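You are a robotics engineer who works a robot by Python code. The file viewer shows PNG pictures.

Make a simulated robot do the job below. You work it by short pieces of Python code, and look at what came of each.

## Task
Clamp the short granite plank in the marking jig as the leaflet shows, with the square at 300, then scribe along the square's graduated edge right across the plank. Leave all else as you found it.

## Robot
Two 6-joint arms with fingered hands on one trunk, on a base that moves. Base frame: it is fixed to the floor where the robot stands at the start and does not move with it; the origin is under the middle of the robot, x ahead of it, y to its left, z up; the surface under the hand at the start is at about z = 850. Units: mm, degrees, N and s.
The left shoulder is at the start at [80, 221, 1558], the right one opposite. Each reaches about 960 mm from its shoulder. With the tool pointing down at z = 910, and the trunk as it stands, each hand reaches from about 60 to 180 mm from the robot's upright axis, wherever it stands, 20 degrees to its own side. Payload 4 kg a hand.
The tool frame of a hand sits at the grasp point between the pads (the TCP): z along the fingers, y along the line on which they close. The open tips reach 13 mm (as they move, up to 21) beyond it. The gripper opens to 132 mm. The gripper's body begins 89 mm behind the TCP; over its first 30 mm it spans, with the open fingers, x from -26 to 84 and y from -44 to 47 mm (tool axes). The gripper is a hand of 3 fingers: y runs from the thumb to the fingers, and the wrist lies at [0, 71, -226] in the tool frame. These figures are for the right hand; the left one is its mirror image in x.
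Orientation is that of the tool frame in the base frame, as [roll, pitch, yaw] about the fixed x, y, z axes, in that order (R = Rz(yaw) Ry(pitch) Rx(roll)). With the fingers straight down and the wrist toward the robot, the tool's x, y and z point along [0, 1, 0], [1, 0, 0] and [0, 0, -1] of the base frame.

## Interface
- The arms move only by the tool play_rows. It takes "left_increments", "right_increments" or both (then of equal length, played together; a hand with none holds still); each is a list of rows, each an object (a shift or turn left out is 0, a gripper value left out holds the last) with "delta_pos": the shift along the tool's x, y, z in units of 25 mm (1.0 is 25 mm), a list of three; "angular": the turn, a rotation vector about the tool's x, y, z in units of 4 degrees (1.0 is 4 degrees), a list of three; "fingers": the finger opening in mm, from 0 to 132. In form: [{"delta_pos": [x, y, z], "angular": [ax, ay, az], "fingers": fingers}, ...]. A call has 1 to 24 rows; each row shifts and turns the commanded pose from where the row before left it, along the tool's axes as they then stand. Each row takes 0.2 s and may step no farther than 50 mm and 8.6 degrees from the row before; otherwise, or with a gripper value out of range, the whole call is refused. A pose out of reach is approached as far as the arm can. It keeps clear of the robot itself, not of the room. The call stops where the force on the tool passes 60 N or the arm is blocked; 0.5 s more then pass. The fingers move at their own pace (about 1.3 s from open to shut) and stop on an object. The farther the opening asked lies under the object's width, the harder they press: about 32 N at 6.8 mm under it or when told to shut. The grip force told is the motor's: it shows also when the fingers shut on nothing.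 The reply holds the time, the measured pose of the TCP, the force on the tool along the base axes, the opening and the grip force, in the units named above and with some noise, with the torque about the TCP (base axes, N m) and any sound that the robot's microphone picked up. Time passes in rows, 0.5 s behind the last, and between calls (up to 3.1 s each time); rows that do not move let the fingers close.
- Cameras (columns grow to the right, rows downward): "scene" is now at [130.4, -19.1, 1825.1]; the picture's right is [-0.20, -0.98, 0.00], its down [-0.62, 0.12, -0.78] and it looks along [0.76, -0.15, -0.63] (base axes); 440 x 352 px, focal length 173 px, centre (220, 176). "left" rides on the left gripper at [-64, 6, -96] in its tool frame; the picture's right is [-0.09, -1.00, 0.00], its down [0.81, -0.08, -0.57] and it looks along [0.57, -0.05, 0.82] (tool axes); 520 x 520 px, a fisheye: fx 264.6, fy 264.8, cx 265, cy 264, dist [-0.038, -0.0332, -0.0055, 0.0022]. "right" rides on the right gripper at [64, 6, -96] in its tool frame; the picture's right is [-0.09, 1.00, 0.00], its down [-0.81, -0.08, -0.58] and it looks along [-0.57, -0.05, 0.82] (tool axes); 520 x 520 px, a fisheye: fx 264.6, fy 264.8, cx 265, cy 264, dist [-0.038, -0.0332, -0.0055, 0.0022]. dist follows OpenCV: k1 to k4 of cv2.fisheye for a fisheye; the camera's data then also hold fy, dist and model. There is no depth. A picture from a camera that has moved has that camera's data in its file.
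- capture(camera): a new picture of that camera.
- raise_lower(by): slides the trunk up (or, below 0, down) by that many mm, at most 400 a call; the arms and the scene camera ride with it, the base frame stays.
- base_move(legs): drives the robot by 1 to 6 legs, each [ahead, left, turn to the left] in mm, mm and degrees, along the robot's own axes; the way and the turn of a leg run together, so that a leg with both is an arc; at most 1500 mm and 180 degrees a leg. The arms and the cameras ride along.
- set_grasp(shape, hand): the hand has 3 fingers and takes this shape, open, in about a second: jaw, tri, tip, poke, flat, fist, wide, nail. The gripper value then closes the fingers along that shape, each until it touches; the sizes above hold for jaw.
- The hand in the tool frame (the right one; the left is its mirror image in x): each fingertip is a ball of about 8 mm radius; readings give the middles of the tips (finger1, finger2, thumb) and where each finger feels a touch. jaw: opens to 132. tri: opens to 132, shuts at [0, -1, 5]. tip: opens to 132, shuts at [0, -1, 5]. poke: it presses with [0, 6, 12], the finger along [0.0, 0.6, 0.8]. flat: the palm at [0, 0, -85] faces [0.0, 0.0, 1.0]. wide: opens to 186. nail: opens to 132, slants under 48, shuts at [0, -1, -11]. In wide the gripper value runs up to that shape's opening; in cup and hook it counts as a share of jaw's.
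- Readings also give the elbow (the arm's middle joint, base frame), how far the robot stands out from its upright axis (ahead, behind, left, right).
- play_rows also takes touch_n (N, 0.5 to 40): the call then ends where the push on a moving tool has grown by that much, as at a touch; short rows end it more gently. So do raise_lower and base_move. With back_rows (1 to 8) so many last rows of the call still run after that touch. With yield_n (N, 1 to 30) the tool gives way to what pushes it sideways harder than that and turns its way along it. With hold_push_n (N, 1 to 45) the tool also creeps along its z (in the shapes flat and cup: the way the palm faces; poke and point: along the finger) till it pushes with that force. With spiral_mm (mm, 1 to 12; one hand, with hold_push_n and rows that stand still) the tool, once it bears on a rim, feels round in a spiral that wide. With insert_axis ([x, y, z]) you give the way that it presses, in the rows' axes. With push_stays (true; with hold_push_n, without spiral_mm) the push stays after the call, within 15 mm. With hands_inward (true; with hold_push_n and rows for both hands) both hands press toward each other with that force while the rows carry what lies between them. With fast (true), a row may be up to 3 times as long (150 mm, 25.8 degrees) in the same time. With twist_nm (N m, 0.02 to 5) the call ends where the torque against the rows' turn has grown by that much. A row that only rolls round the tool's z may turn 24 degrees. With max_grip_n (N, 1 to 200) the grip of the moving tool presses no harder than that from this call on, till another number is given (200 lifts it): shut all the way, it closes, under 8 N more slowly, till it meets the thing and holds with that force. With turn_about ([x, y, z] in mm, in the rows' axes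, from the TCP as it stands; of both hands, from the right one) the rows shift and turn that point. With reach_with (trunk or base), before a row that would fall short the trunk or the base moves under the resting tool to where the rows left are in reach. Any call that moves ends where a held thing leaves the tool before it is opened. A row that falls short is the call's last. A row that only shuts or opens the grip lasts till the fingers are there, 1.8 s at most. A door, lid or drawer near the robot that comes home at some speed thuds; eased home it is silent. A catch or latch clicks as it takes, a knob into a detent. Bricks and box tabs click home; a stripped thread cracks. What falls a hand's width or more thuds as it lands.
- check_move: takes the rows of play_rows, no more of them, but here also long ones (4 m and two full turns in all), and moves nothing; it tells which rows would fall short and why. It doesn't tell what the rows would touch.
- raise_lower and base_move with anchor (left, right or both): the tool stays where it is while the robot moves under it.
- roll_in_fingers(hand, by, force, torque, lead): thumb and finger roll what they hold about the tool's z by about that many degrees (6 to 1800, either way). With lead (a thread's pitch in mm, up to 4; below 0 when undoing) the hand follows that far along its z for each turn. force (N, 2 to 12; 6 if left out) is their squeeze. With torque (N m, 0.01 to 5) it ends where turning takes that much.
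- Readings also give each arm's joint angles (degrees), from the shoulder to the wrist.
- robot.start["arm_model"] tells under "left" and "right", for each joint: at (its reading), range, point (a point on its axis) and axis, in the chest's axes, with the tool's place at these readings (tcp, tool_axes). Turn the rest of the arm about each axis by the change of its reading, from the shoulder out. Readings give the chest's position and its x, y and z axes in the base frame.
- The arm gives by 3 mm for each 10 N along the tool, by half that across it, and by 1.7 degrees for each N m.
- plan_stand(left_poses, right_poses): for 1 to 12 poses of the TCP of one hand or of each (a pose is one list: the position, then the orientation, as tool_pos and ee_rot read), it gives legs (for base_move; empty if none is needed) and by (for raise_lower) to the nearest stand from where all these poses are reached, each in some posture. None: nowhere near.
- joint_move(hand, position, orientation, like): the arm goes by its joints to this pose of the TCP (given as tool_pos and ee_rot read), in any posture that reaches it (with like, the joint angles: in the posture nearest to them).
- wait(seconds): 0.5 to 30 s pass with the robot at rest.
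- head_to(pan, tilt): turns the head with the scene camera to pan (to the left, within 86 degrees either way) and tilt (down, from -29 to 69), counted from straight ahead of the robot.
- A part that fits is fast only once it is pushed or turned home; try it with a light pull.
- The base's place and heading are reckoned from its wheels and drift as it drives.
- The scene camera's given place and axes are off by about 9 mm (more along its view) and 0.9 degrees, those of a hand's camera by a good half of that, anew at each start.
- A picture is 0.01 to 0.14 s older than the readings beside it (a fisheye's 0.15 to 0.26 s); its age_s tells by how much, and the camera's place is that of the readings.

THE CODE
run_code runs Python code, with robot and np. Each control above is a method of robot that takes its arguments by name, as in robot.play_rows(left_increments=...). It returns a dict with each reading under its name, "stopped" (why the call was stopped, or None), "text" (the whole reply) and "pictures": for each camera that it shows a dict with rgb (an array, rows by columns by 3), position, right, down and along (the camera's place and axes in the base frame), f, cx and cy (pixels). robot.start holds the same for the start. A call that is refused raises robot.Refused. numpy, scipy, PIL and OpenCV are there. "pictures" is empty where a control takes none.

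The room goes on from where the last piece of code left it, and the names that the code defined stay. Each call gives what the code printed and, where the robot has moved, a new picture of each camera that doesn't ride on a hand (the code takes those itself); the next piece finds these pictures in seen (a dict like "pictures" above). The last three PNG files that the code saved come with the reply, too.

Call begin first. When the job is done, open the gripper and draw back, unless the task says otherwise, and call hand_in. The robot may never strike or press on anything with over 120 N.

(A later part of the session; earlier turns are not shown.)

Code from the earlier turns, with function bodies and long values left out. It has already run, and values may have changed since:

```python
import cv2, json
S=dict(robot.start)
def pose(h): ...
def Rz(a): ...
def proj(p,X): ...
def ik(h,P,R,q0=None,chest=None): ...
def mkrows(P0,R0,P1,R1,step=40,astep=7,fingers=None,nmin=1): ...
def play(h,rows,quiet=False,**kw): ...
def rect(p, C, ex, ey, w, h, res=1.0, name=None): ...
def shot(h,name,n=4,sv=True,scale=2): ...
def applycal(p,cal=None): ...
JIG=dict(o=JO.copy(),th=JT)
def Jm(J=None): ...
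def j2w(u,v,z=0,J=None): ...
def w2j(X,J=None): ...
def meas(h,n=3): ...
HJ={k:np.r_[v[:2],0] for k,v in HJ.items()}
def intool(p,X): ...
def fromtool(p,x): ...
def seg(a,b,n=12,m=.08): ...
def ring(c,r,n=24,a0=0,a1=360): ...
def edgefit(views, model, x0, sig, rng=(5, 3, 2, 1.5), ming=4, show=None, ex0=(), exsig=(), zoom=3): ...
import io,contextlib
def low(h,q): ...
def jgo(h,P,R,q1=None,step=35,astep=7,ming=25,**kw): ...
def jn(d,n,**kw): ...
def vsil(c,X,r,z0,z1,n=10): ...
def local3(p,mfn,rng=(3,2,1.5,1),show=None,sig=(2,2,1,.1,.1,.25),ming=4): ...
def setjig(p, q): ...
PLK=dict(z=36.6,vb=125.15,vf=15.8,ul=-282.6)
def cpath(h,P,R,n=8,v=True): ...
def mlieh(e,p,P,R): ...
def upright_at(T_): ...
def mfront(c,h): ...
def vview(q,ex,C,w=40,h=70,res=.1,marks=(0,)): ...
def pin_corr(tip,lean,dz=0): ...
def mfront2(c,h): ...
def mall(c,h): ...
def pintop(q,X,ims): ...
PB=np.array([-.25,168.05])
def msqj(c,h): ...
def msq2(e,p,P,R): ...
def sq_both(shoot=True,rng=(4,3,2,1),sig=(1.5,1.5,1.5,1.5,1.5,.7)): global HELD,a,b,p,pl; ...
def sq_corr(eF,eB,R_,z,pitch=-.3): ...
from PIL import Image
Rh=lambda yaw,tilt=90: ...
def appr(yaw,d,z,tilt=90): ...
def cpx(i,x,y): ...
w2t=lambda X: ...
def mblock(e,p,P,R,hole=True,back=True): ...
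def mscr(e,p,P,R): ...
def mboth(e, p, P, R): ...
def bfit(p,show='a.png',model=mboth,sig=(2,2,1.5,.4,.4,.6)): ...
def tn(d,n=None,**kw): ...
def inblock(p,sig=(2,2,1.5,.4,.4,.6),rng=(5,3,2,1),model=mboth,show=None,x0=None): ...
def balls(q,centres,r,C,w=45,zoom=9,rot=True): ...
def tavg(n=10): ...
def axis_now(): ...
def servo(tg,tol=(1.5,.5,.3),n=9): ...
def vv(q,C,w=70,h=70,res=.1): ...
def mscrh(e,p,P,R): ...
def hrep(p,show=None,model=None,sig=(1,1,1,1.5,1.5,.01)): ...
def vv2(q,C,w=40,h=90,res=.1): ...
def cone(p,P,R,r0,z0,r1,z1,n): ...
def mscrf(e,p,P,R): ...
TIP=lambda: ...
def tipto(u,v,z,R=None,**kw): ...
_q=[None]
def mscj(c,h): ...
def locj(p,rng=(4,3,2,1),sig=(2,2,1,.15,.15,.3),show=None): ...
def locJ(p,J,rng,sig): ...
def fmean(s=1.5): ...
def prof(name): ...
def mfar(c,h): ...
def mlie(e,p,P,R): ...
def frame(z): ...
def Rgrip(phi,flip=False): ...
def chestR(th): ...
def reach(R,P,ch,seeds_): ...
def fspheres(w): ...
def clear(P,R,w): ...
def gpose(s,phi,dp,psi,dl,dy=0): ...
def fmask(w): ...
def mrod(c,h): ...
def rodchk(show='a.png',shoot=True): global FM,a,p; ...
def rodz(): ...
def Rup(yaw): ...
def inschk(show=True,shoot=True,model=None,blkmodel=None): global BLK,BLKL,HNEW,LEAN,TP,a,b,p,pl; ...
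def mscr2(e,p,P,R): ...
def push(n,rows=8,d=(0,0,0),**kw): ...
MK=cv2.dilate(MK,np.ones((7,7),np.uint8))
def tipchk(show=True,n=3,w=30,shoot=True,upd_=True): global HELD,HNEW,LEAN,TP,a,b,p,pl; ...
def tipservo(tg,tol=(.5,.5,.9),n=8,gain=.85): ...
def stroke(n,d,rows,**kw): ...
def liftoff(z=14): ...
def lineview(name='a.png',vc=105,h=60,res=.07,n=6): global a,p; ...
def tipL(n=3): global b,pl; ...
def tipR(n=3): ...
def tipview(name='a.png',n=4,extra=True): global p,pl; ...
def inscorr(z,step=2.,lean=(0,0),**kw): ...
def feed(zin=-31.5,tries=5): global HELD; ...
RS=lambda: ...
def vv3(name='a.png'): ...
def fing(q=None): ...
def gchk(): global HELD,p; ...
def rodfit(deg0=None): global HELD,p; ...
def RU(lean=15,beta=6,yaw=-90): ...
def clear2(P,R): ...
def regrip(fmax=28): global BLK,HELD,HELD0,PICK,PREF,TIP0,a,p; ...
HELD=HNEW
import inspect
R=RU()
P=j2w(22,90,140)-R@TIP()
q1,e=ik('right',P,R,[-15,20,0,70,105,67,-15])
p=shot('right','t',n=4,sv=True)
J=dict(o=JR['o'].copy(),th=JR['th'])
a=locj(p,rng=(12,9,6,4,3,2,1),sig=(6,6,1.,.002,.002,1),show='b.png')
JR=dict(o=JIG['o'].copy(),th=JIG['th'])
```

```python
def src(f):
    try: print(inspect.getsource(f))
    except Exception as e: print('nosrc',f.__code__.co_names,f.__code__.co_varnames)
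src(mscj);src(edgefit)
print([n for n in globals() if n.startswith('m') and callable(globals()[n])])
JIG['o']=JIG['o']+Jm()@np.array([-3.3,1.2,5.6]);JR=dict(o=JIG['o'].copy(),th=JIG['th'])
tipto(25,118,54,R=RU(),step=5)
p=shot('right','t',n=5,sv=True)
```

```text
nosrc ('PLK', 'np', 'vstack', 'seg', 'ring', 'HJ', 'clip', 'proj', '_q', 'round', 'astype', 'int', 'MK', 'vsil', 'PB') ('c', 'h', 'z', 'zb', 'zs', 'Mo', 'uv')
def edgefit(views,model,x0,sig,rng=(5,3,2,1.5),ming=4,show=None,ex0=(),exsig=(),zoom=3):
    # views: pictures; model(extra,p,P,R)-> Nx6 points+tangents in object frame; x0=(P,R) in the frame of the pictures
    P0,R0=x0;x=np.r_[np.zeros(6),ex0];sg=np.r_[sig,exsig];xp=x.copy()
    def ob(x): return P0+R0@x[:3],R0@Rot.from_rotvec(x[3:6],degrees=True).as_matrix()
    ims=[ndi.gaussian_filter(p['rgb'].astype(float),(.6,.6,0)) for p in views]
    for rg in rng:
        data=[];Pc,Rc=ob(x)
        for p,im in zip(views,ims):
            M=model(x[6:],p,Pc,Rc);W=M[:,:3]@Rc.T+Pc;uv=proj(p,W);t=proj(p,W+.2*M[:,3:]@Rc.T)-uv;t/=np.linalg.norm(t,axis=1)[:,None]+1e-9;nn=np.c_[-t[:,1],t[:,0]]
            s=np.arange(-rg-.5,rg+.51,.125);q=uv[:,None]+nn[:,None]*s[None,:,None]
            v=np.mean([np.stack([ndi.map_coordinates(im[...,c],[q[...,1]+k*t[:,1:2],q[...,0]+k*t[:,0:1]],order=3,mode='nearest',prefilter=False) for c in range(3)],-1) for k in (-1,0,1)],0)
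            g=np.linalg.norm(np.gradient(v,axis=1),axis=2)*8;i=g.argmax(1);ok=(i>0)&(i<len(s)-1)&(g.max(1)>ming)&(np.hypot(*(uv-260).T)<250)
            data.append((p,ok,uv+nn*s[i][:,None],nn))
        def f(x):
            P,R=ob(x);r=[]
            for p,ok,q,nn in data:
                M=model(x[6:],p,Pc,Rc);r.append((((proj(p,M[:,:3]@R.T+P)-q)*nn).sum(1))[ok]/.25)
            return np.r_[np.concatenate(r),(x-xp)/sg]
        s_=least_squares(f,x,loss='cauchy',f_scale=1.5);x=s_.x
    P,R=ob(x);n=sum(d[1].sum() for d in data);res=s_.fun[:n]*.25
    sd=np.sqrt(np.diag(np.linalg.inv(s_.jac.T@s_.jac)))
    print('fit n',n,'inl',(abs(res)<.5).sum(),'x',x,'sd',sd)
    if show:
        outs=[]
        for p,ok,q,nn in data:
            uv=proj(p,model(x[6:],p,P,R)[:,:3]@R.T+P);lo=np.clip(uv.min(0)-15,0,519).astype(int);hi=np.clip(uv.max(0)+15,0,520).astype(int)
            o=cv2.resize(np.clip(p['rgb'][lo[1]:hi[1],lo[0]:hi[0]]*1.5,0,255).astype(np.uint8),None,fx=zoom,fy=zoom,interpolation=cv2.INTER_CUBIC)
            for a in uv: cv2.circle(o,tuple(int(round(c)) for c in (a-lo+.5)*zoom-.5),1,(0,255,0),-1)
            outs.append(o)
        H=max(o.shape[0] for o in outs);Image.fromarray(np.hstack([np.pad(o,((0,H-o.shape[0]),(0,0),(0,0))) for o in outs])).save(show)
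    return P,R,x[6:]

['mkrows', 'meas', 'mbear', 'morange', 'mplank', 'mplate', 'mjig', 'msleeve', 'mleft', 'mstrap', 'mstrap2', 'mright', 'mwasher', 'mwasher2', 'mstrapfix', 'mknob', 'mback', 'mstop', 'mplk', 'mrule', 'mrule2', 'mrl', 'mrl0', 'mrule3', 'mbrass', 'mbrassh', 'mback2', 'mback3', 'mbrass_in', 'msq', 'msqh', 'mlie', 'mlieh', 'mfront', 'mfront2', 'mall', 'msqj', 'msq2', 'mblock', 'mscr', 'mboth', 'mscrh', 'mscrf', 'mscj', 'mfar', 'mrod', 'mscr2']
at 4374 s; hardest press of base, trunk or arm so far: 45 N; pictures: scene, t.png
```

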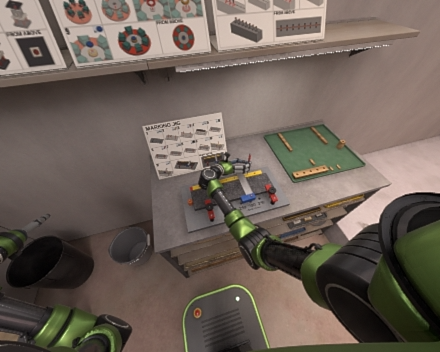

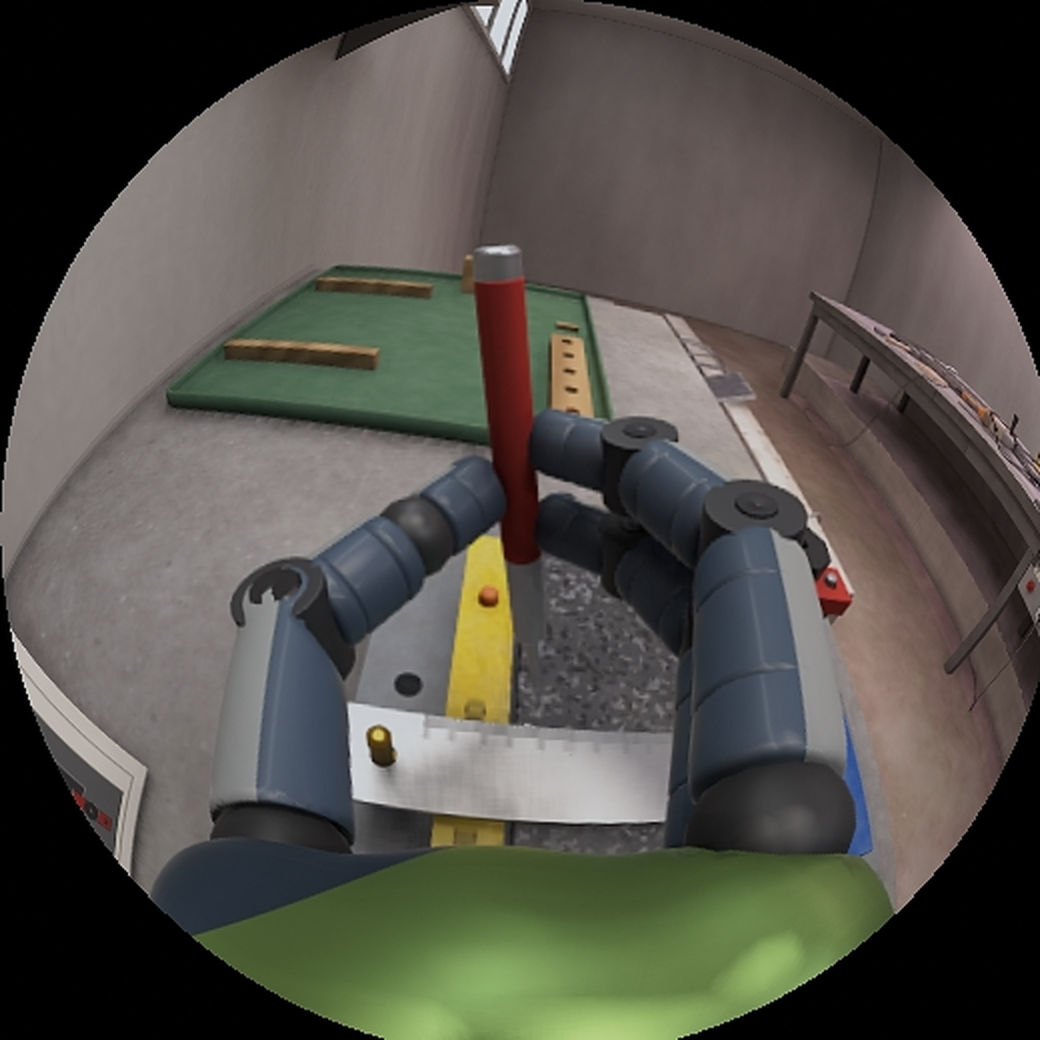

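```python
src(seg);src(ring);print(type(MK),getattr(MK,'shape',None) or {k:v.shape for k,v in MK.items()},HJ,PLK,PB if 'PB' in globals() else '')
a=locj(p,rng=(6,4,3,2,1),sig=(4,4,2.,.002,.002,1),show='b.png');print(a['nfeat'],fromtool(a,TIP()))
M_=mscj(np.array(a['position']),'right');print(len(M_));print(M_[::3].round(1))
Image.fromarray((np.array(MK if not isinstance(MK,dict) else MK['right'])>0).astype(np.uint8)*255).save('c.png')
```

```text
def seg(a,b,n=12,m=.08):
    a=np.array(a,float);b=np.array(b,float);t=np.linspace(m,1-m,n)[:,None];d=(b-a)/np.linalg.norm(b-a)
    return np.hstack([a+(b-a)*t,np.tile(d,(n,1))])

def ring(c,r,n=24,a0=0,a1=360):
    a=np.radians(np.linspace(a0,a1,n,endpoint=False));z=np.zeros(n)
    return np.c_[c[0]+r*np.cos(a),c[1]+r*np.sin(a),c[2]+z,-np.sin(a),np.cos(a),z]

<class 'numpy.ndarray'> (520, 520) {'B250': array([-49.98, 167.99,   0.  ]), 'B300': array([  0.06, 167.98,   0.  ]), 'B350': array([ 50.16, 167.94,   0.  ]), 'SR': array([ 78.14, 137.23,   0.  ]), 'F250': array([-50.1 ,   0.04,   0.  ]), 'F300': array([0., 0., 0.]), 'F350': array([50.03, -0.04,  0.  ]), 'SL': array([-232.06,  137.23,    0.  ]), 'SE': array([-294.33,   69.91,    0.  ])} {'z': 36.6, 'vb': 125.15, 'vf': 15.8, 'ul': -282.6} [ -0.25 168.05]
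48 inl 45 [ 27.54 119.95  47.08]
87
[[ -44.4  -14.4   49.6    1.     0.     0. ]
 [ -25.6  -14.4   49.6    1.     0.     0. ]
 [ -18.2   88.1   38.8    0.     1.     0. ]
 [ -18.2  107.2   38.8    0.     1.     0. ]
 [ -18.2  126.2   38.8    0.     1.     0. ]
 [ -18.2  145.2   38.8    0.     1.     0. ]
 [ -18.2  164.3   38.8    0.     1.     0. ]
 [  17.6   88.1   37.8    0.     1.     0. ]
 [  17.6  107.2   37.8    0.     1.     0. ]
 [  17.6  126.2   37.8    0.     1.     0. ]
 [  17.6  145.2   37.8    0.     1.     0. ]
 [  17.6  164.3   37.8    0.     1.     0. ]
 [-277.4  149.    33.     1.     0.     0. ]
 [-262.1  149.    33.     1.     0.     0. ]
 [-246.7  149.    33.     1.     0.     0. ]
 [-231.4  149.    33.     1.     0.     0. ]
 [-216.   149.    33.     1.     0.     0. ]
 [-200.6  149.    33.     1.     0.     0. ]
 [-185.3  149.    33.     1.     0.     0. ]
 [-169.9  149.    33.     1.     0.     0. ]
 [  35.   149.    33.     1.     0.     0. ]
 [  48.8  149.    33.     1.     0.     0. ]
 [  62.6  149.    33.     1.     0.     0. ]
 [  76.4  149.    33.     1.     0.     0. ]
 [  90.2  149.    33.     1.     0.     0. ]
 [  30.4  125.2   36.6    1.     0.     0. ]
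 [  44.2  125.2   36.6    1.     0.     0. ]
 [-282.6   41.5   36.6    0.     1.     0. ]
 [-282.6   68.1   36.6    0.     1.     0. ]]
at 4374 s; hardest press of base, trunk or arm so far: 45 N; pictures: b.png, c.png
```

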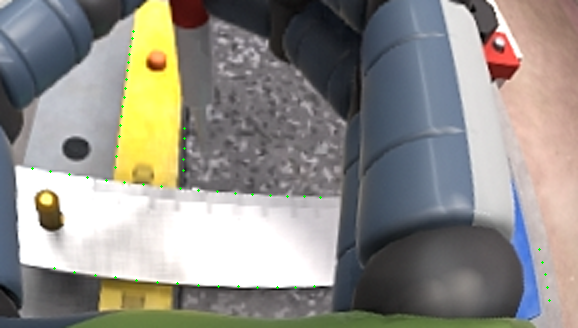

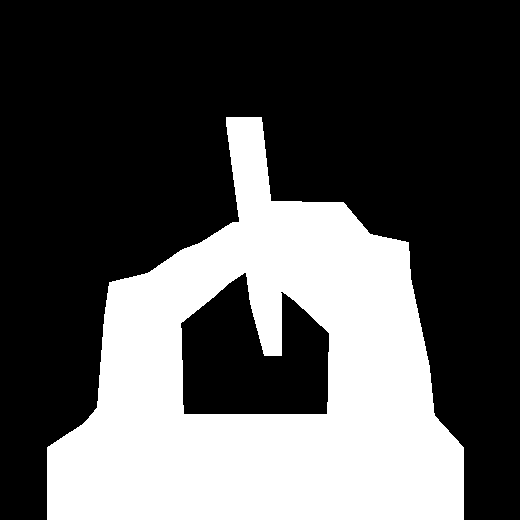

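```python
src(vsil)
def mU(c,h='right'):
    Mo=np.vstack([seg([-18.2,20,38.8],[-18.2,185,38.8],34,.02),seg([17.8,20,38.8],[17.8,185,38.8],34,.02),
      seg([28,149,33],[105,149,33],14,.02),seg([-36,149,33],[-24,149,33],3,.1),seg([28,126,33],[105,126,33],14,.02),seg([-36,126,33],[-26,126,33],3,.1),
      ring(HJ['B350'],RH,16),vsil(np.array([PB[0],PB[1],0]),4,41,55,c,4) if 0 else np.zeros((0,6))])
    uv=proj(_q[0],Mo[:,:3]);i=np.clip(uv.round().astype(int),0,519);return Mo[MK[i[:,1],i[:,0]]==0]
def locU(p,rng=(4,3,2,1),sig=(4,4,3,.002,.002,1),show=None,mf=None):
    q=dict(p);M=Jm();P,R=p['tool'];q['tool']=(M.T@(P-JIG['o']),M.T@R);applycal(q);_q[0]=q
    return local3(p,mf or mU,rng=rng,sig=sig,show=show)
for RH in (4.2,4.6,5):
    a=locU(p,rng=(6,4,3,2,1),show='b.png');print(RH,a['nfeat'],fromtool(a,TIP()).round(1))
im=rect(a,np.array([50.16,167.94,0]),[0,-1,0],[1,0,0],20,20,.05);cv2.circle(im:=np.ascontiguousarray(im),(200,200),int(4.5/.05),(0,255,0),1)
i2=np.ascontiguousarray(rect(a,np.array([PB[0],PB[1],56]),[0,-1,0],[1,0,0],20,20,.05));cv2.circle(i2,(200,200),int(4/.05),(0,255,0),1)
Image.fromarray(np.hstack([im,i2])).save('a.png')
```

```text
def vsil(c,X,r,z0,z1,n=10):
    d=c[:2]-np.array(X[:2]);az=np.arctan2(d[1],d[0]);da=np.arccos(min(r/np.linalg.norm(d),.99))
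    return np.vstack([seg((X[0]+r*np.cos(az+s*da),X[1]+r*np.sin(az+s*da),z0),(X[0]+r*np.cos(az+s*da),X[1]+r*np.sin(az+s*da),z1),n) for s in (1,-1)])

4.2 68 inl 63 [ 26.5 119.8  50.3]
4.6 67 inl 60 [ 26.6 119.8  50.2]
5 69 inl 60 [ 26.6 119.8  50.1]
at 4374 s; hardest press of base, trunk or arm so far: 45 N; pictures: b.png, a.png
```

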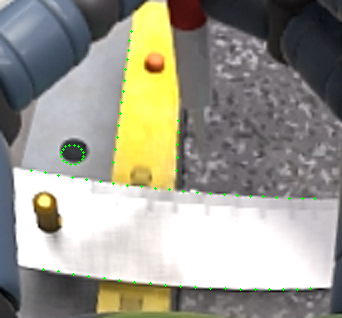

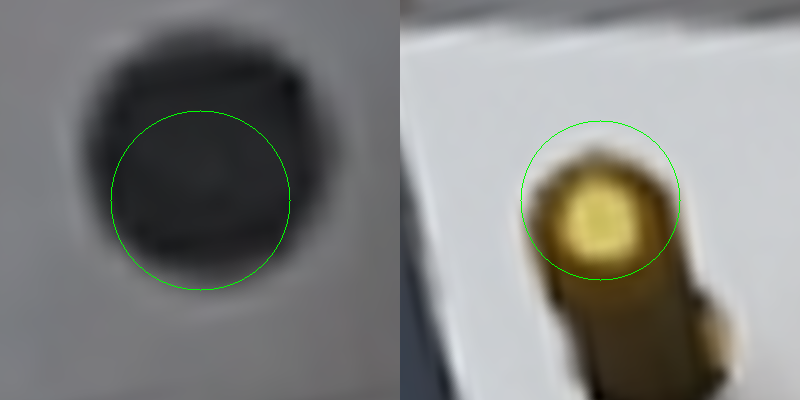

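```python
def mU(c,h='right'):
    Mo=np.vstack([seg([-18.2,20,38.8],[-18.2,185,38.8],34,.02),seg([17.8,20,38.8],[17.8,185,38.8],34,.02),
      seg([28,149,33],[105,149,33],14,.02),seg([-36,149,33],[-24,149,33],3,.1),seg([28,126,33],[105,126,33],14,.02),seg([-36,126,33],[-26,126,33],3,.1),
      ring(HJ['B350'],RH,20),vsil(c,PB,3.6,43,54,4)])
    uv=proj(_q[0],Mo[:,:3]);i=np.clip(uv.round().astype(int),0,519);return Mo[MK[i[:,1],i[:,0]]==0]
for RH in (5.6,6,6.3):
  for sg in ((4,4,3,.002,.002,1),(4,4,3,.5,.5,1)):
    a=locU(p,rng=(6,4,3,2,1),sig=sg,show='b.png');print(RH,a['nfeat'],fromtool(a,TIP()).round(1))
RH=6;a=locU(p,rng=(6,4,3,2,1),show='b.png')
im=rect(a,np.array([50.16,167.94,0]),[0,-1,0],[1,0,0],20,20,.05);cv2.circle(im:=np.ascontiguousarray(im),(200,200),int(6/.05),(0,255,0),1)
i2=np.ascontiguousarray(rect(a,np.array([PB[0],PB[1],56]),[0,-1,0],[1,0,0],20,20,.05));cv2.circle(i2,(200,200),int(4/.05),(0,255,0),1)
Image.fromarray(np.hstack([im,i2])).save('a.png');print(w2j(fromtool(p,TIP())))
```

```text
5.6 77 inl 66 [ 26.6 119.8  50. ]
5.6 87 inl 74 [ 26.3 119.6  51.2]
6 74 inl 63 [ 26.6 119.8  50.2]
6 87 inl 82 [ 26.2 119.6  51.5]
6.3 75 inl 66 [ 26.6 119.8  50.2]
6.3 87 inl 82 [ 26.1 119.6  51.7]
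[ 24.48 119.22  50.33]
at 4374 s; hardest press of base, trunk or arm so far: 45 N; pictures: b.png, a.png
```

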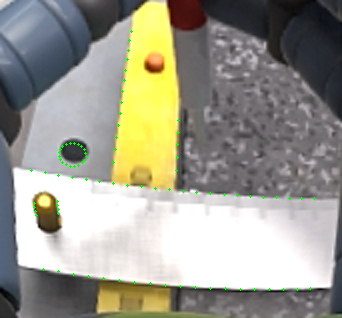

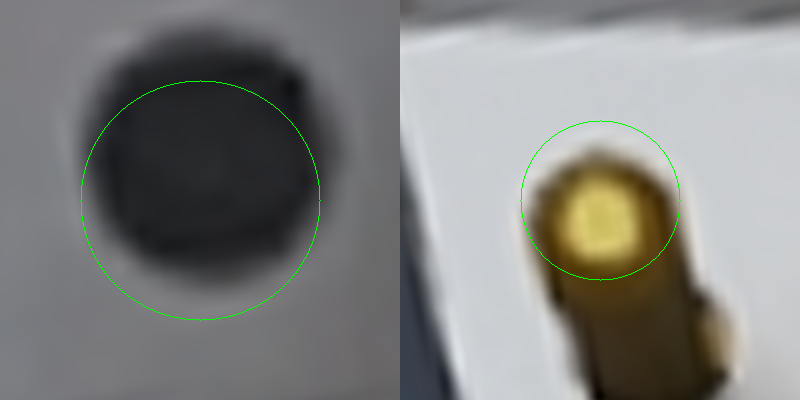

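```python
def tipU(n=3,show=True,fit=True,name='a.png'):
    global p,a,HELD
    p=shot('right','t',n=n,sv=False)
    a=locU(p,rng=(5,3,2,1),sig=(3,3,2,.5,.5,.7))
    H=HELD
    with contextlib.redirect_stdout(io.StringIO()) as o: P,R,e=edgefit([p],mscrf,(fromtool(p,H[0]),p['tool'][1]@H[1]),(1,.7,1.,2,2,.01),rng=(4,3,2,1),ming=3)
    Hn=(intool(p,P),p['tool'][1].T@R);ax=Hn[1][:,2];g=Hn[0]-ax*Hn[0][0]/ax[0];tn_=Hn[0]-ax*133.7
    t=fromtool(a,tn_);c=np.array(a['position']);tp=c+(t-c)*(36.6-c[2])/(t[2]-c[2])
    F=Jm().T@np.array(S['right_force']);tp_=np.array(p['tips'])
    print(a['nfeat'],'| tip',t.round(1),'on plane',tp[:2].round(1),'rigid(cam)',fromtool(a,TIPF).round(1),'rigid(arm)',w2j(fromtool(p,TIPF)).round(1),'\n   rod',o.getvalue().split(' x ')[0][6:],'grip',g[1:].round(1),'top x',Hn[0][0].round(1),'deg',np.degrees(np.arcsin(ax[1:])).round(1),'tipdist',round((tp_[0,1]+tp_[1,1])/2-tp_[2,1],1),'F',F.round(1),'T',(Jm().T@np.array(S['right_torque'])).round(2),'touch',S['right_touch'])
    if fit: HELD=Hn
    if show:
        vc=t[1];res=.07;im=np.ascontiguousarray(np.clip(rect(a,np.array([22,vc,36.6]),[0,-1.,0],[1.,0,0],50,36,res)*1.6,0,255).astype(np.uint8))
        for v in range(0,150,5):
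            cc=int((25-(v-vc))/res);cv2.line(im,(cc,im.shape[0]-10),(cc,im.shape[0]),(255,0,0),1)
            if v%10==0: cv2.putText(im,str(v),(cc-10,im.shape[0]-14),0,.4,(255,0,0),1)
        cv2.circle(im,(int((25-(tp[1]-vc))/res),int((18-(tp[0]-22))/res)),2,(0,255,0),-1)
        f=cv2.resize(p['rgb'][200:370,200:330],None,fx=3,fy=3,interpolation=cv2.INTER_CUBIC);f=np.pad(f,((0,im.shape[0]-f.shape[0]),(0,0),(0,0)))
        Image.fromarray(np.hstack([im,np.clip(f*1.4,0,255).astype(np.uint8)])).save(name)
    return t,tp
TIPF=TIP().copy();print(TIPF)
t,tp=tipU(show=False,fit=False)
jn([23-t[0],120-t[1],43-t[2]],5)
t,tp=tipU(fit=False)
```

```text
[-77.63  -1.68   3.99]
87 inl 82 | tip [ 25.8 119.8  51.4] on plane [ 34.3 117.4] rigid(cam) [ 26.2 119.6  51.4] rigid(arm) [ 24.5 119.2  50.3] 
   rod 97 inl 83 grip [0.3 2.7] top x 56.0 deg [ 1.7 -0.6] tipdist 20.7 F [-0.3  0.4 -0.3] T [-0.02 -0.03  0.01] touch [[12.3, 5.8, 4.3], [-11.3, 4.5, 3.9], [0.2, -4.4, 4.3]]
moved [np.float64(-2.750592809536684), np.float64(0.16970724651653768), np.float64(-8.437219475582594)]  at [ 26.23 137.88 118.82] F [ 0.28  0.5  -0.65] T [ 0.   -0.02 -0.01]
81 inl 77 | tip [ 22.4 120.   43.3] on plane [ 26.3 118.9] rigid(cam) [ 22.7 119.8  43.3] rigid(arm) [ 22.2 119.3  43.4] 
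   rod 98 inl 87 grip [0.4 2.7] top x 56.0 deg [ 1.6 -0.7] tipdist 20.7 F [ 0.  -0.1 -0.2] T [-0.01 -0.04 -0.01] touch [[11.5, 5.5, 3.4], [-10.7, 4.3, 3.9], [0.0, -4.0, 3.6]]
at 4380 s; hardest press of base, trunk or arm so far: 45 N; pictures: scene, a.png
```

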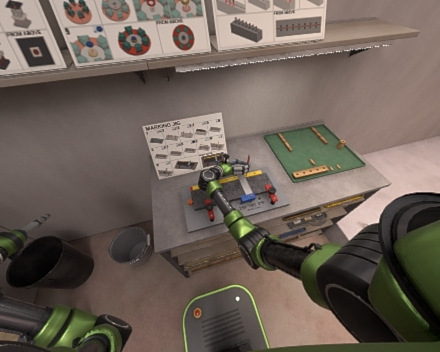

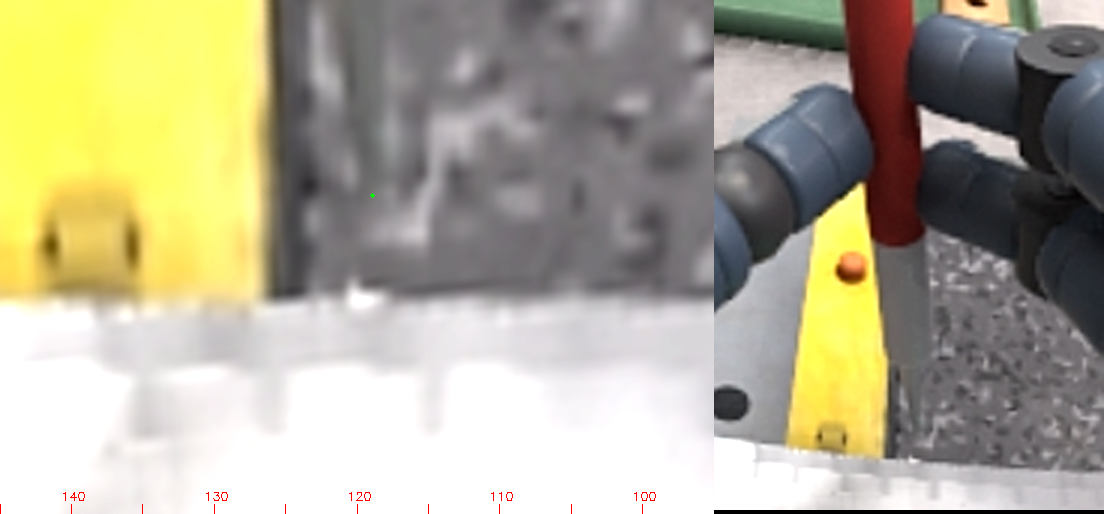

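```python
print(fmean(2))
jn([-0.5,0.3,-7.2],24,touch_n=0.9)
print(fmean(2))
t,tp=tipU(fit=False)
```

```text
[ 0.23 -0.88 -0.2 ]
moved [-0.5, 0.3, -7.2]  at [ 26.09 137.41 111.82] F [ 0.42 -0.14 -0.65] T [ 0.02 -0.01  0.  ]
[ 0.27  0.24 -0.9 ]
76 inl 73 | tip [ 20.7 120.4  35.8] on plane [ 20.3 120.5] rigid(cam) [ 21.3 120.3  35.8] rigid(arm) [ 22.1 118.9  36.4] 
   rod 97 inl 83 grip [0.4 2.8] top x 56.0 deg [ 1.6 -0.5] tipdist 20.7 F [ 0.1 -0.3 -0.6] T [-0.04  0.01 -0.01] touch [[12.3, 6.2, 3.9], [-10.9, 5.6, 3.7], [-0.1, -4.4, 3.6]]
at 4391 s; hardest press of base, trunk or arm so far: 45 N; pictures: scene, a.png
```

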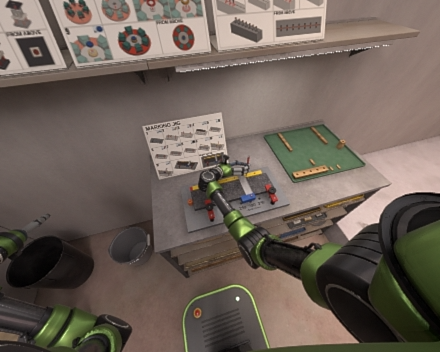

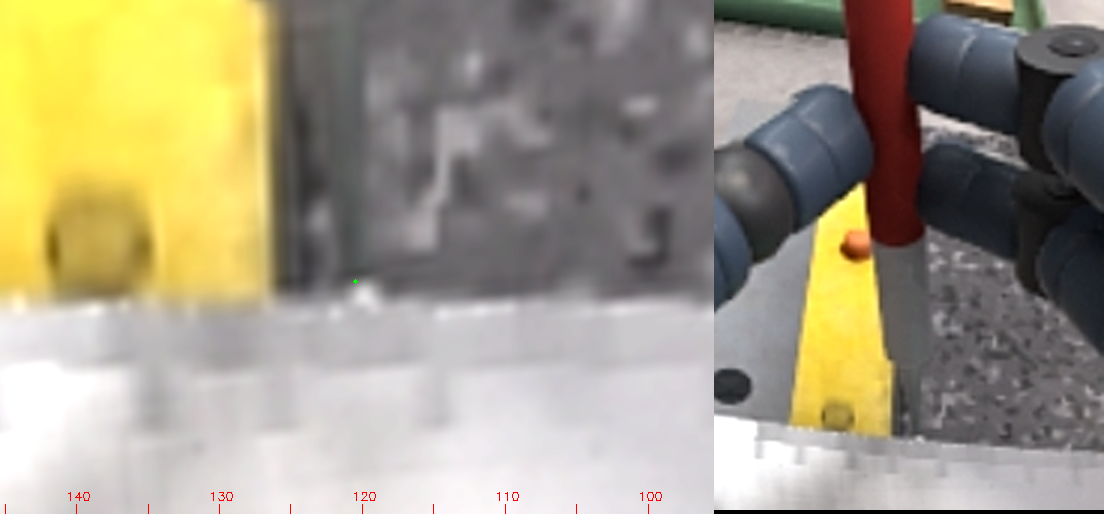

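```python
jn([0,0.2,-3.5],20,touch_n=1.0)
print(fmean(2))
t,tp=tipU(fit=False)
```

```text
> stopped in row 9 (right hand): the force on the tool changed by as much as was asked; the commanded pose now lies on the row's line, as far along as the tool got
moved [0, 0.2, -3.5] stop at [ 26.64 136.78 109.42] F [0.24 0.44 0.15] T [-0.    0.01  0.02]
[ 0.01  0.61 -0.6 ]
71 inl 64 | tip [ 18.6 119.7  34.2] on plane [ 17.2 120.1] rigid(cam) [ 21.1 120.2  34.1] rigid(arm) [ 22.6 118.1  34.2] 
   rod 101 inl 87 grip [0.5 2.1] top x 55.8 deg [1.3 0.4] tipdist 15.0 F [-0.8  0.1 -1.1] T [ 0.02 -0.03  0.02] touch [[11.9, 6.1, 4.0], [-11.0, 5.3, 3.2], [0.5, -4.7, 3.0]]
at 4398 s; hardest press of base, trunk or arm so far: 45 N; pictures: scene, a.png
```

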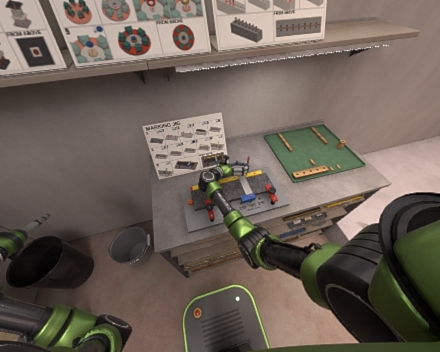

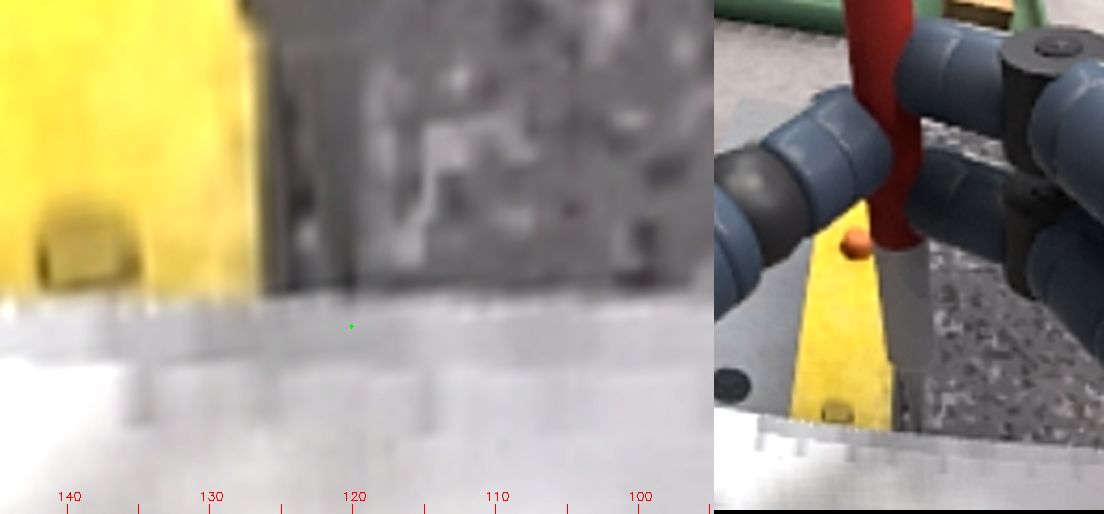

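```python
tavg(6);print(S['right_grip_force'] if 'right_grip_force' in S else [k for k in S if 'right' in k]);print(robot.wait(seconds=.5)['text'])
```

```text
touch [[12.3, 5.9, 3.3], [-10.9, 4.9, 4.1], [-0.1, -4.0, 3.4]] 6 
tips  [[12.2, 8.1, 4.4], [-11.8, 7.9, 3.4], [-0.1, -7.0, 2.2]] 
F [ 0.28  0.   -0.85  0.    0.01  0.01] w 4.7
28.4
time_s: 4401.7
left_tool_pos: [604.7, 956.1, 1116.7]
left_ee_rot: [-179.7, 49.9, -154.0]
left_force: [-0.9, 0.1, 0.0]
left_mean force: [0.24, 0.15, 0.02]
left_torque: [0.02, 0.0, 0.01]
left_grip_width: 130.7
left_grip_force: 0.0
left_shape: jaw
left_fingertips: [[-12.2, 74.3, 5.1], [12.0, 74.0, 5.0], [-0.2, -75.2, 3.9]]
left_joint angles: [53.4, 8.1, 0.0, 130.2, 53.8, -97.6, 80.4]
left_elbow: [232.8, 765.1, 1033.3]
right_tool_pos: [644.5, 97.6, 982.8]
right_ee_rot: [112.1, -73.8, -29.8]
right_force: [0.0, 0.4, -1.2]
right_mean force: [0.0, -0.03, -0.76]
right_torque: [-0.01, -0.01, 0.0]
right_grip_width: 4.7
right_grip_force: 27.9
right_shape: jaw
right_fingertips: [[12.2, 8.1, 4.4], [-11.8, 7.9, 3.4], [-0.1, -7.0, 2.2]]
right_touch: [[11.9, 7.0, 2.7], [-10.9, 4.9, 4.2], [0.0, -3.3, 2.8]]
right_joint angles: [-15.8, 20.7, 0.0, 69.8, 105.8, 66.6, -14.4]
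right_elbow: [268.5, 286.0, 1058.3]
trunk travel left (down, up): [-651.0, 189.0]
robot x, y, heading: [53.7, 497.7, -8.6]
stands out: [699.0, 290.0, 620.0, 320.0]
chest position: [59.6, 496.6, 1399.7]
chest axes: [[0.9883, -0.1526, -0.0023], [0.1526, 0.9883, -0.0009], [0.0024, 0.0005, 1.0]]
head pan, tilt: [-15.1, 52.0]
hardest press of base, trunk or arm so far: 45 N
stops so far: 1
at 4402 s; hardest press of base, trunk or arm so far: 45 N; pictures: scene
```

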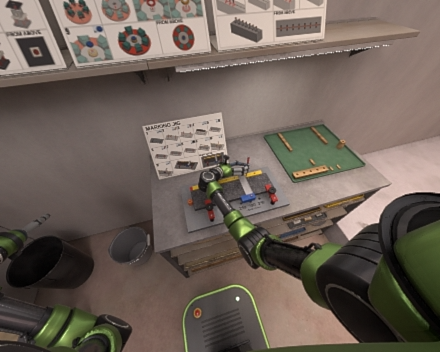

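```python
stroke(1.2,[-1.5,0.5,0],10)
print(fmean(1.5))
t,tp=tipU(fit=False)
```

```text
stroke 1.2 [-1.5, 0.5, 0] None F [ 0.2 -1.6  0.2] T [-0.    0.03 -0.01] []
[-0.2   0.68  0.6 ]
75 inl 69 | tip [ 19.  119.8  34.1] on plane [ 17.4 120.3] rigid(cam) [ 20.3 120.9  33.9] rigid(arm) [ 20.9 120.6  33.1] 
   rod 98 inl 84 grip [0.3 2. ] top x 55.8 deg [ 0.6 -0.5] tipdist 14.1 F [ 1.6  1.1 -0.1] T [-0.01  0.03 -0.01] touch [[12.4, 5.9, 2.9], [-12.5, 5.1, 2.7], [-0.6, -4.1, 1.8]]
at 4407 s; hardest press of base, trunk or arm so far: 45 N; pictures: scene, a.png
```

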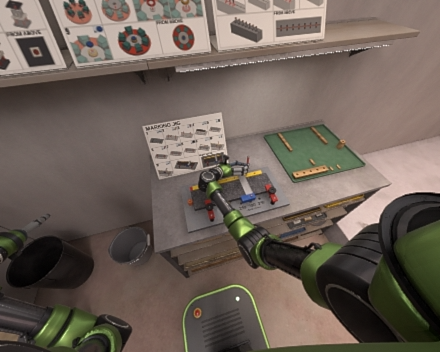

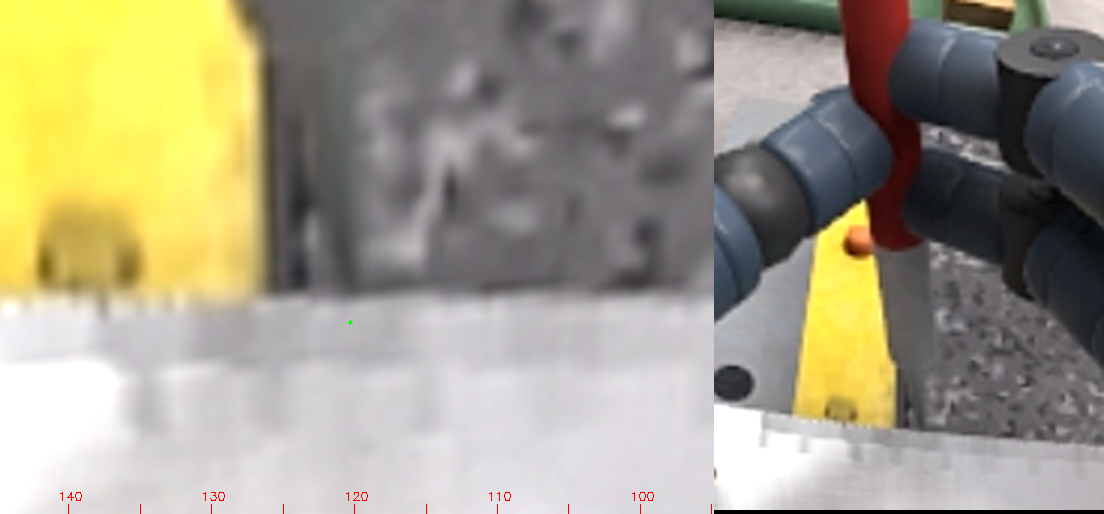

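```python
stroke(1.2,[-1.5,0.5,0],8)
t,tp=tipU(fit=False,name='b.png')
stroke(4,[0,-10,0],16)
t,tp=tipU(fit=False)
```

```text
stroke 1.2 [-1.5, 0.5, 0] None F [-0.3  0.6  0.1] T [-0.05 -0.03  0.03] []
75 inl 68 | tip [ 18.4 120.5  34.3] on plane [ 17.  120.9] rigid(cam) [ 18.8 122.4  33.9] rigid(arm) [ 20.5 121.1  33.6] 
   rod 94 inl 81 grip [0.1 2.1] top x 55.9 deg [-0.1 -1. ] tipdist 14.0 F [0.3 0.2 0.9] T [-0.09  0.03  0.  ] touch [[12.0, 4.6, 3.2], [-11.7, 5.2, 3.5], [0.2, -3.9, 2.3]]
stroke 4 [0, -10, 0] None F [1.3 1.5 3.4] T [ 0.06 -0.   -0.01] []
78 inl 77 | tip [ 17.9 114.2  35.5] on plane [ 17.3 114.4] rigid(cam) [ 18.5 112.9  35.7] rigid(arm) [ 19.7 111.8  34.7] 
   rod 91 inl 75 grip [-0.   2.3] top x 56.0 deg [ 2.2 -0.9] tipdist 13.4 F [-0.   1.5  3.3] T [ 0.03 -0.05  0.01] touch [[12.3, 4.6, 2.8], [-11.3, 5.1, 3.0], [0.8, -5.0, 3.2]]
at 4415 s; hardest press of base, trunk or arm so far: 45 N; pictures: scene, b.png, a.png
```

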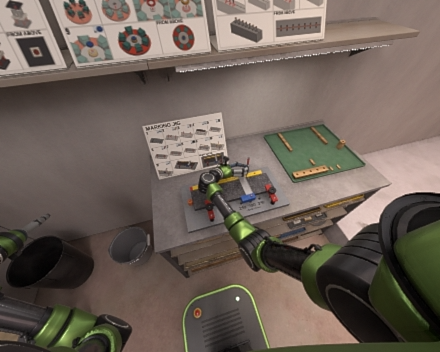

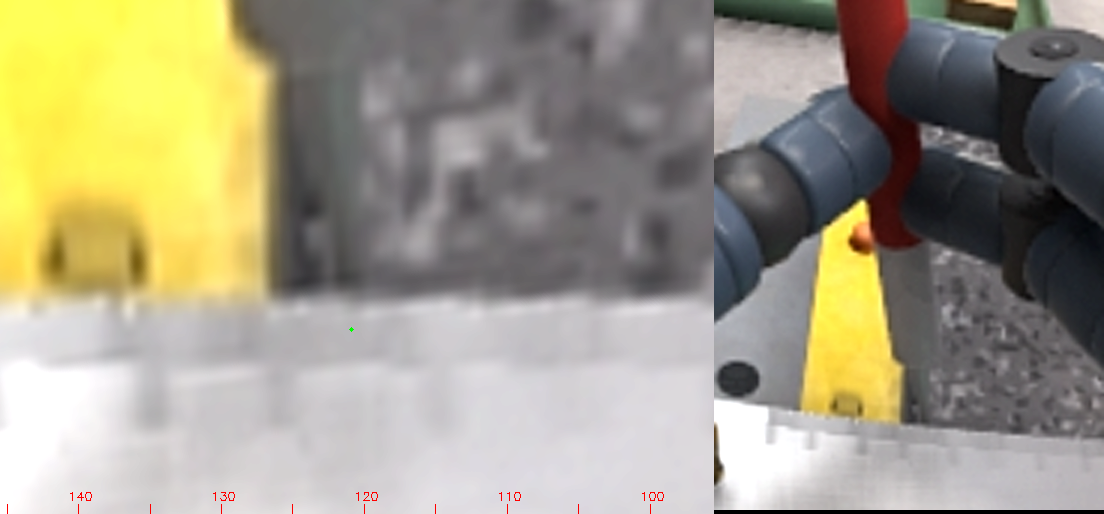

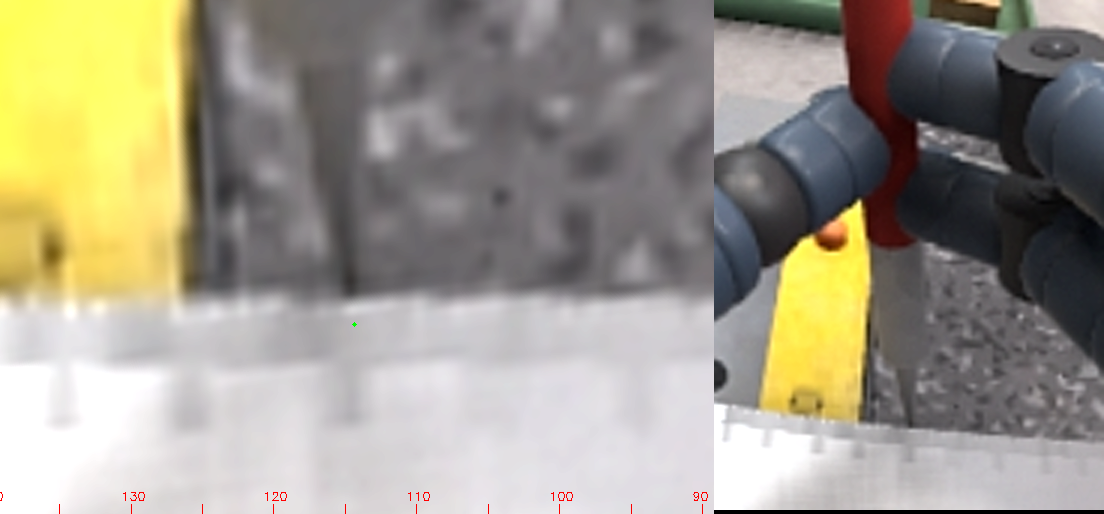

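```python
stroke(4.5,[-0.8,-22,0],24)
t,tp=tipU(fit=False)
```

```text
stroke 4.5 [-0.8, -22, 0] None F [0.6 2.  4.1] T [ 0.04 -0.05  0.01] []
47 inl 46 | tip [19.7 94.7 33.4] on plane [17.7 95.1] rigid(cam) [20.  90.6 34.1] rigid(arm) [19.4 89.1 34.1] 
   rod 96 inl 77 grip [-0.3  2.4] top x 56.0 deg [ 4. -1.] tipdist 13.5 F [-0.9  1.1  4. ] T [ 0.05  0.04 -0.02] touch [[12.4, 5.1, 3.3], [-10.8, 4.6, 2.0], [-0.7, -5.1, 3.3]]
at 4422 s; hardest press of base, trunk or arm so far: 45 N; pictures: scene, a.png
```

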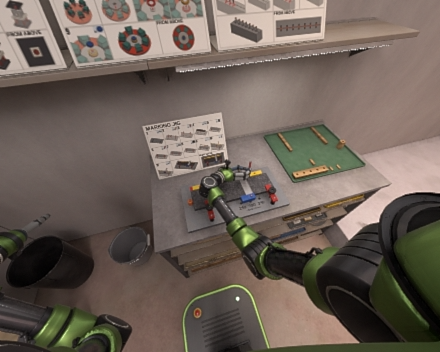

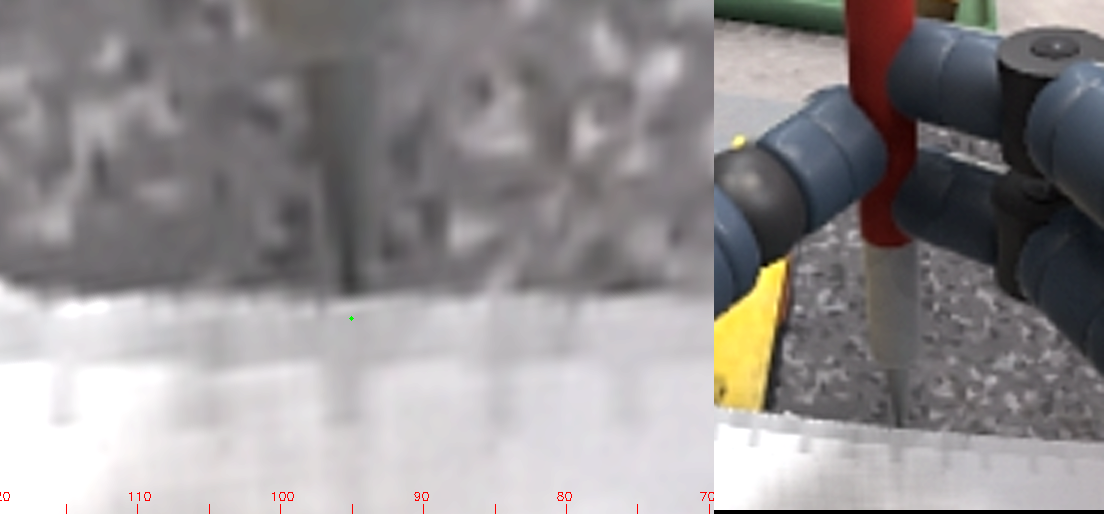

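```python
def stroke2(n,d,rows,dl=0,**kw):
    meas('right',3);P,R=pose('right');T=TIP();t0=P+R@T;d=Jm()@np.array(d,float);ps_=[]
    for i in range(rows+1):
        Ri=R@Rz(-dl*i/rows);ps_.append((t0+d*i/rows-Ri@T,Ri))
    rr=sum((mkrows(a_[0],a_[1],b_[0],b_[1],1e9,1e9) for a_,b_ in zip(ps_,ps_[1:])),[])
    ax=(R@Rz(-dl/2)).T@np.array([0,0,-1.])
    r=play('right',rr,quiet=True,hold_push_n=n,insert_axis=list(map(float,ax)),**kw);print('stroke',len(rr),r['stopped'],'F',(Jm().T@np.array(S['right_force'])).round(1));return r
R2=RU(lean=22);Pv=j2w(19,12,34)-R2@TIP();q,e=ik('right',Pv,R2,S['right_joint angles']);print(q.round(),e,clear2(w2j(Pv),Jm().T@R2),round(low('right',q)-873))
stroke2(4.5,[-0.5,-22,0],24,dl=5)
t,tp=tipU(fit=False)
```

```text
[-19.   6.   0.  89. 112.  73. -26.] 3.72886663230055e-13 {'plank': 28, 'stock': 41, 'pf': 42, 'pb': 81, 'knobL': 27, 'strapL': 46, 'knobR': 55} 70
stroke 24 None F [0.9 1.2 2.4]
41 inl 40 | tip [18.6 70.6 34.1] on plane [16.9 71.3] rigid(cam) [20.1 68.2 34.6] rigid(arm) [20.1 67.4 35. ] 
   rod 102 inl 82 grip [0.1 2.4] top x 56.0 deg [ 3.2 -0. ] tipdist 14.6 F [-0.3  1.3  1.8] T [ 0.04 -0.02  0.  ] touch [[11.8, 5.5, 3.4], [-11.0, 4.9, 3.1], [0.0, -5.1, 2.9]]
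at 4430 s; hardest press of base, trunk or arm so far: 45 N; pictures: scene, a.png
```

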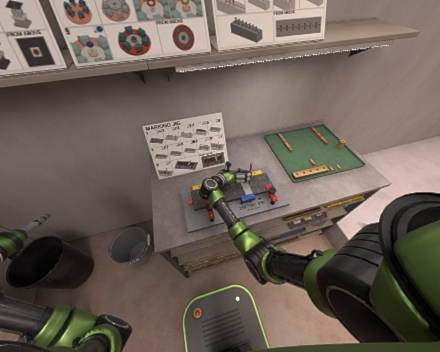

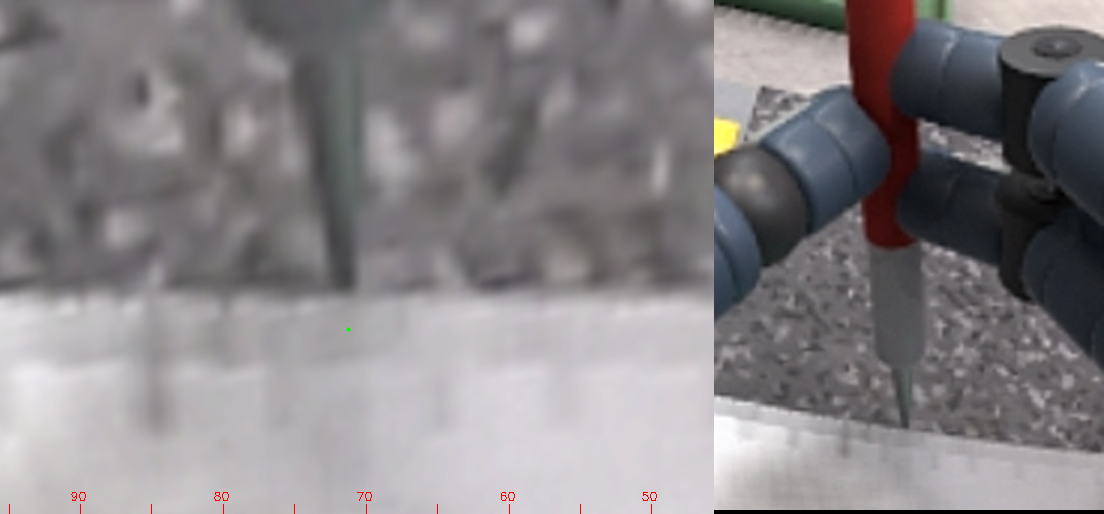

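```python
stroke(5.5,[0,0,0],6);print(fmean(1))
stroke(5.5,[-1.0,-24,0],24)
t,tp=tipU(fit=False)
```

```text
stroke 5.5 [0, 0, 0] None F [0.7 1.7 4.7] T [-0.03 -0.01  0.02] []
[0.08 1.53 4.8 ]
stroke 5.5 [-1.0, -24, 0] None F [0.9 2.2 5. ] T [ 0.04 -0.05 -0.03] []
60 inl 56 | tip [18.3 46.5 34.8] on plane [17.2 47. ] rigid(cam) [18.  45.5 34.5] rigid(arm) [18.6 44.  34. ] 
   rod 98 inl 78 grip [0.3 2. ] top x 56.5 deg [ 2.1 -1.7] tipdist 15.3 F [-0.2  2.1  5.2] T [ 0.06 -0.01 -0.01] touch [[12.4, 6.3, 2.6], [-10.8, 4.9, 3.5], [0.4, -4.6, 2.4]]
at 4439 s; hardest press of base, trunk or arm so far: 45 N; pictures: scene, a.png
```

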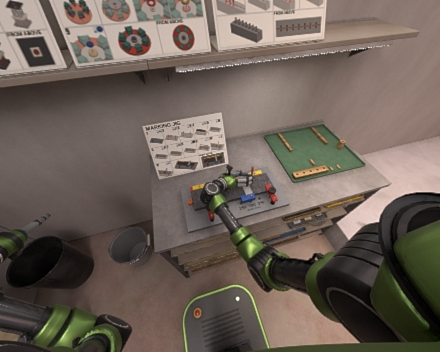

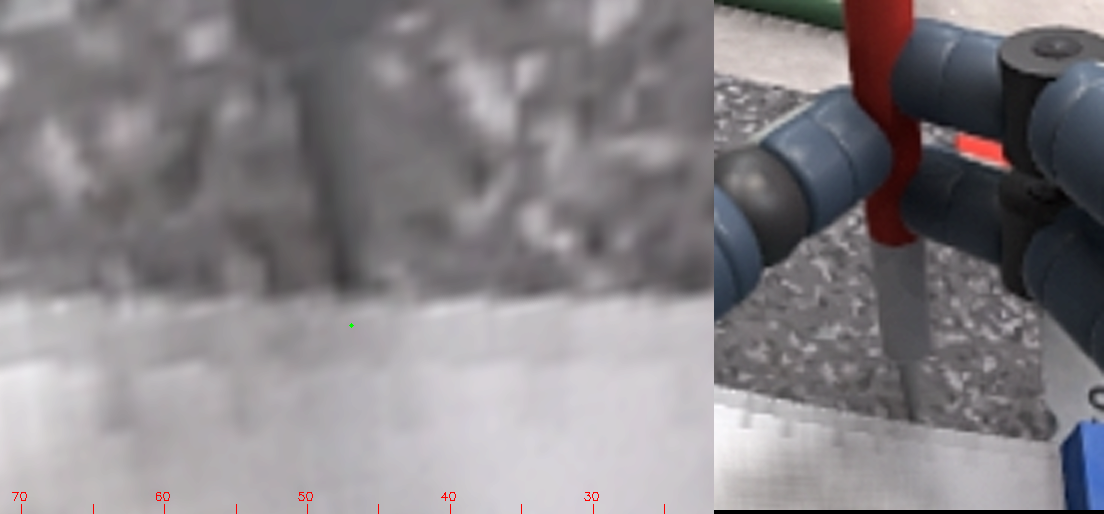

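```python
stroke(5.5,[-0.3,-22,0],24)
t,tp=tipU(fit=False)
```

```text
stroke 5.5 [-0.3, -22, 0] None F [0.3 2.3 4.4] T [ 0.01 -0.02  0.  ] []
89 inl 80 | tip [18.7 23.6 34.7] on plane [17.5 24.1] rigid(cam) [18.8 22.4 34.6] rigid(arm) [19.  21.1 33.9] 
   rod 102 inl 87 grip [0.2 2. ] top x 56.5 deg [ 2.2 -1.4] tipdist 15.3 F [0.6 1.3 3.8] T [ 0.04 -0.01  0.03] touch [[12.1, 6.0, 3.3], [-11.6, 5.0, 3.6], [-0.1, -4.4, 2.4]]
at 4446 s; hardest press of base, trunk or arm so far: 45 N; pictures: scene, a.png
```

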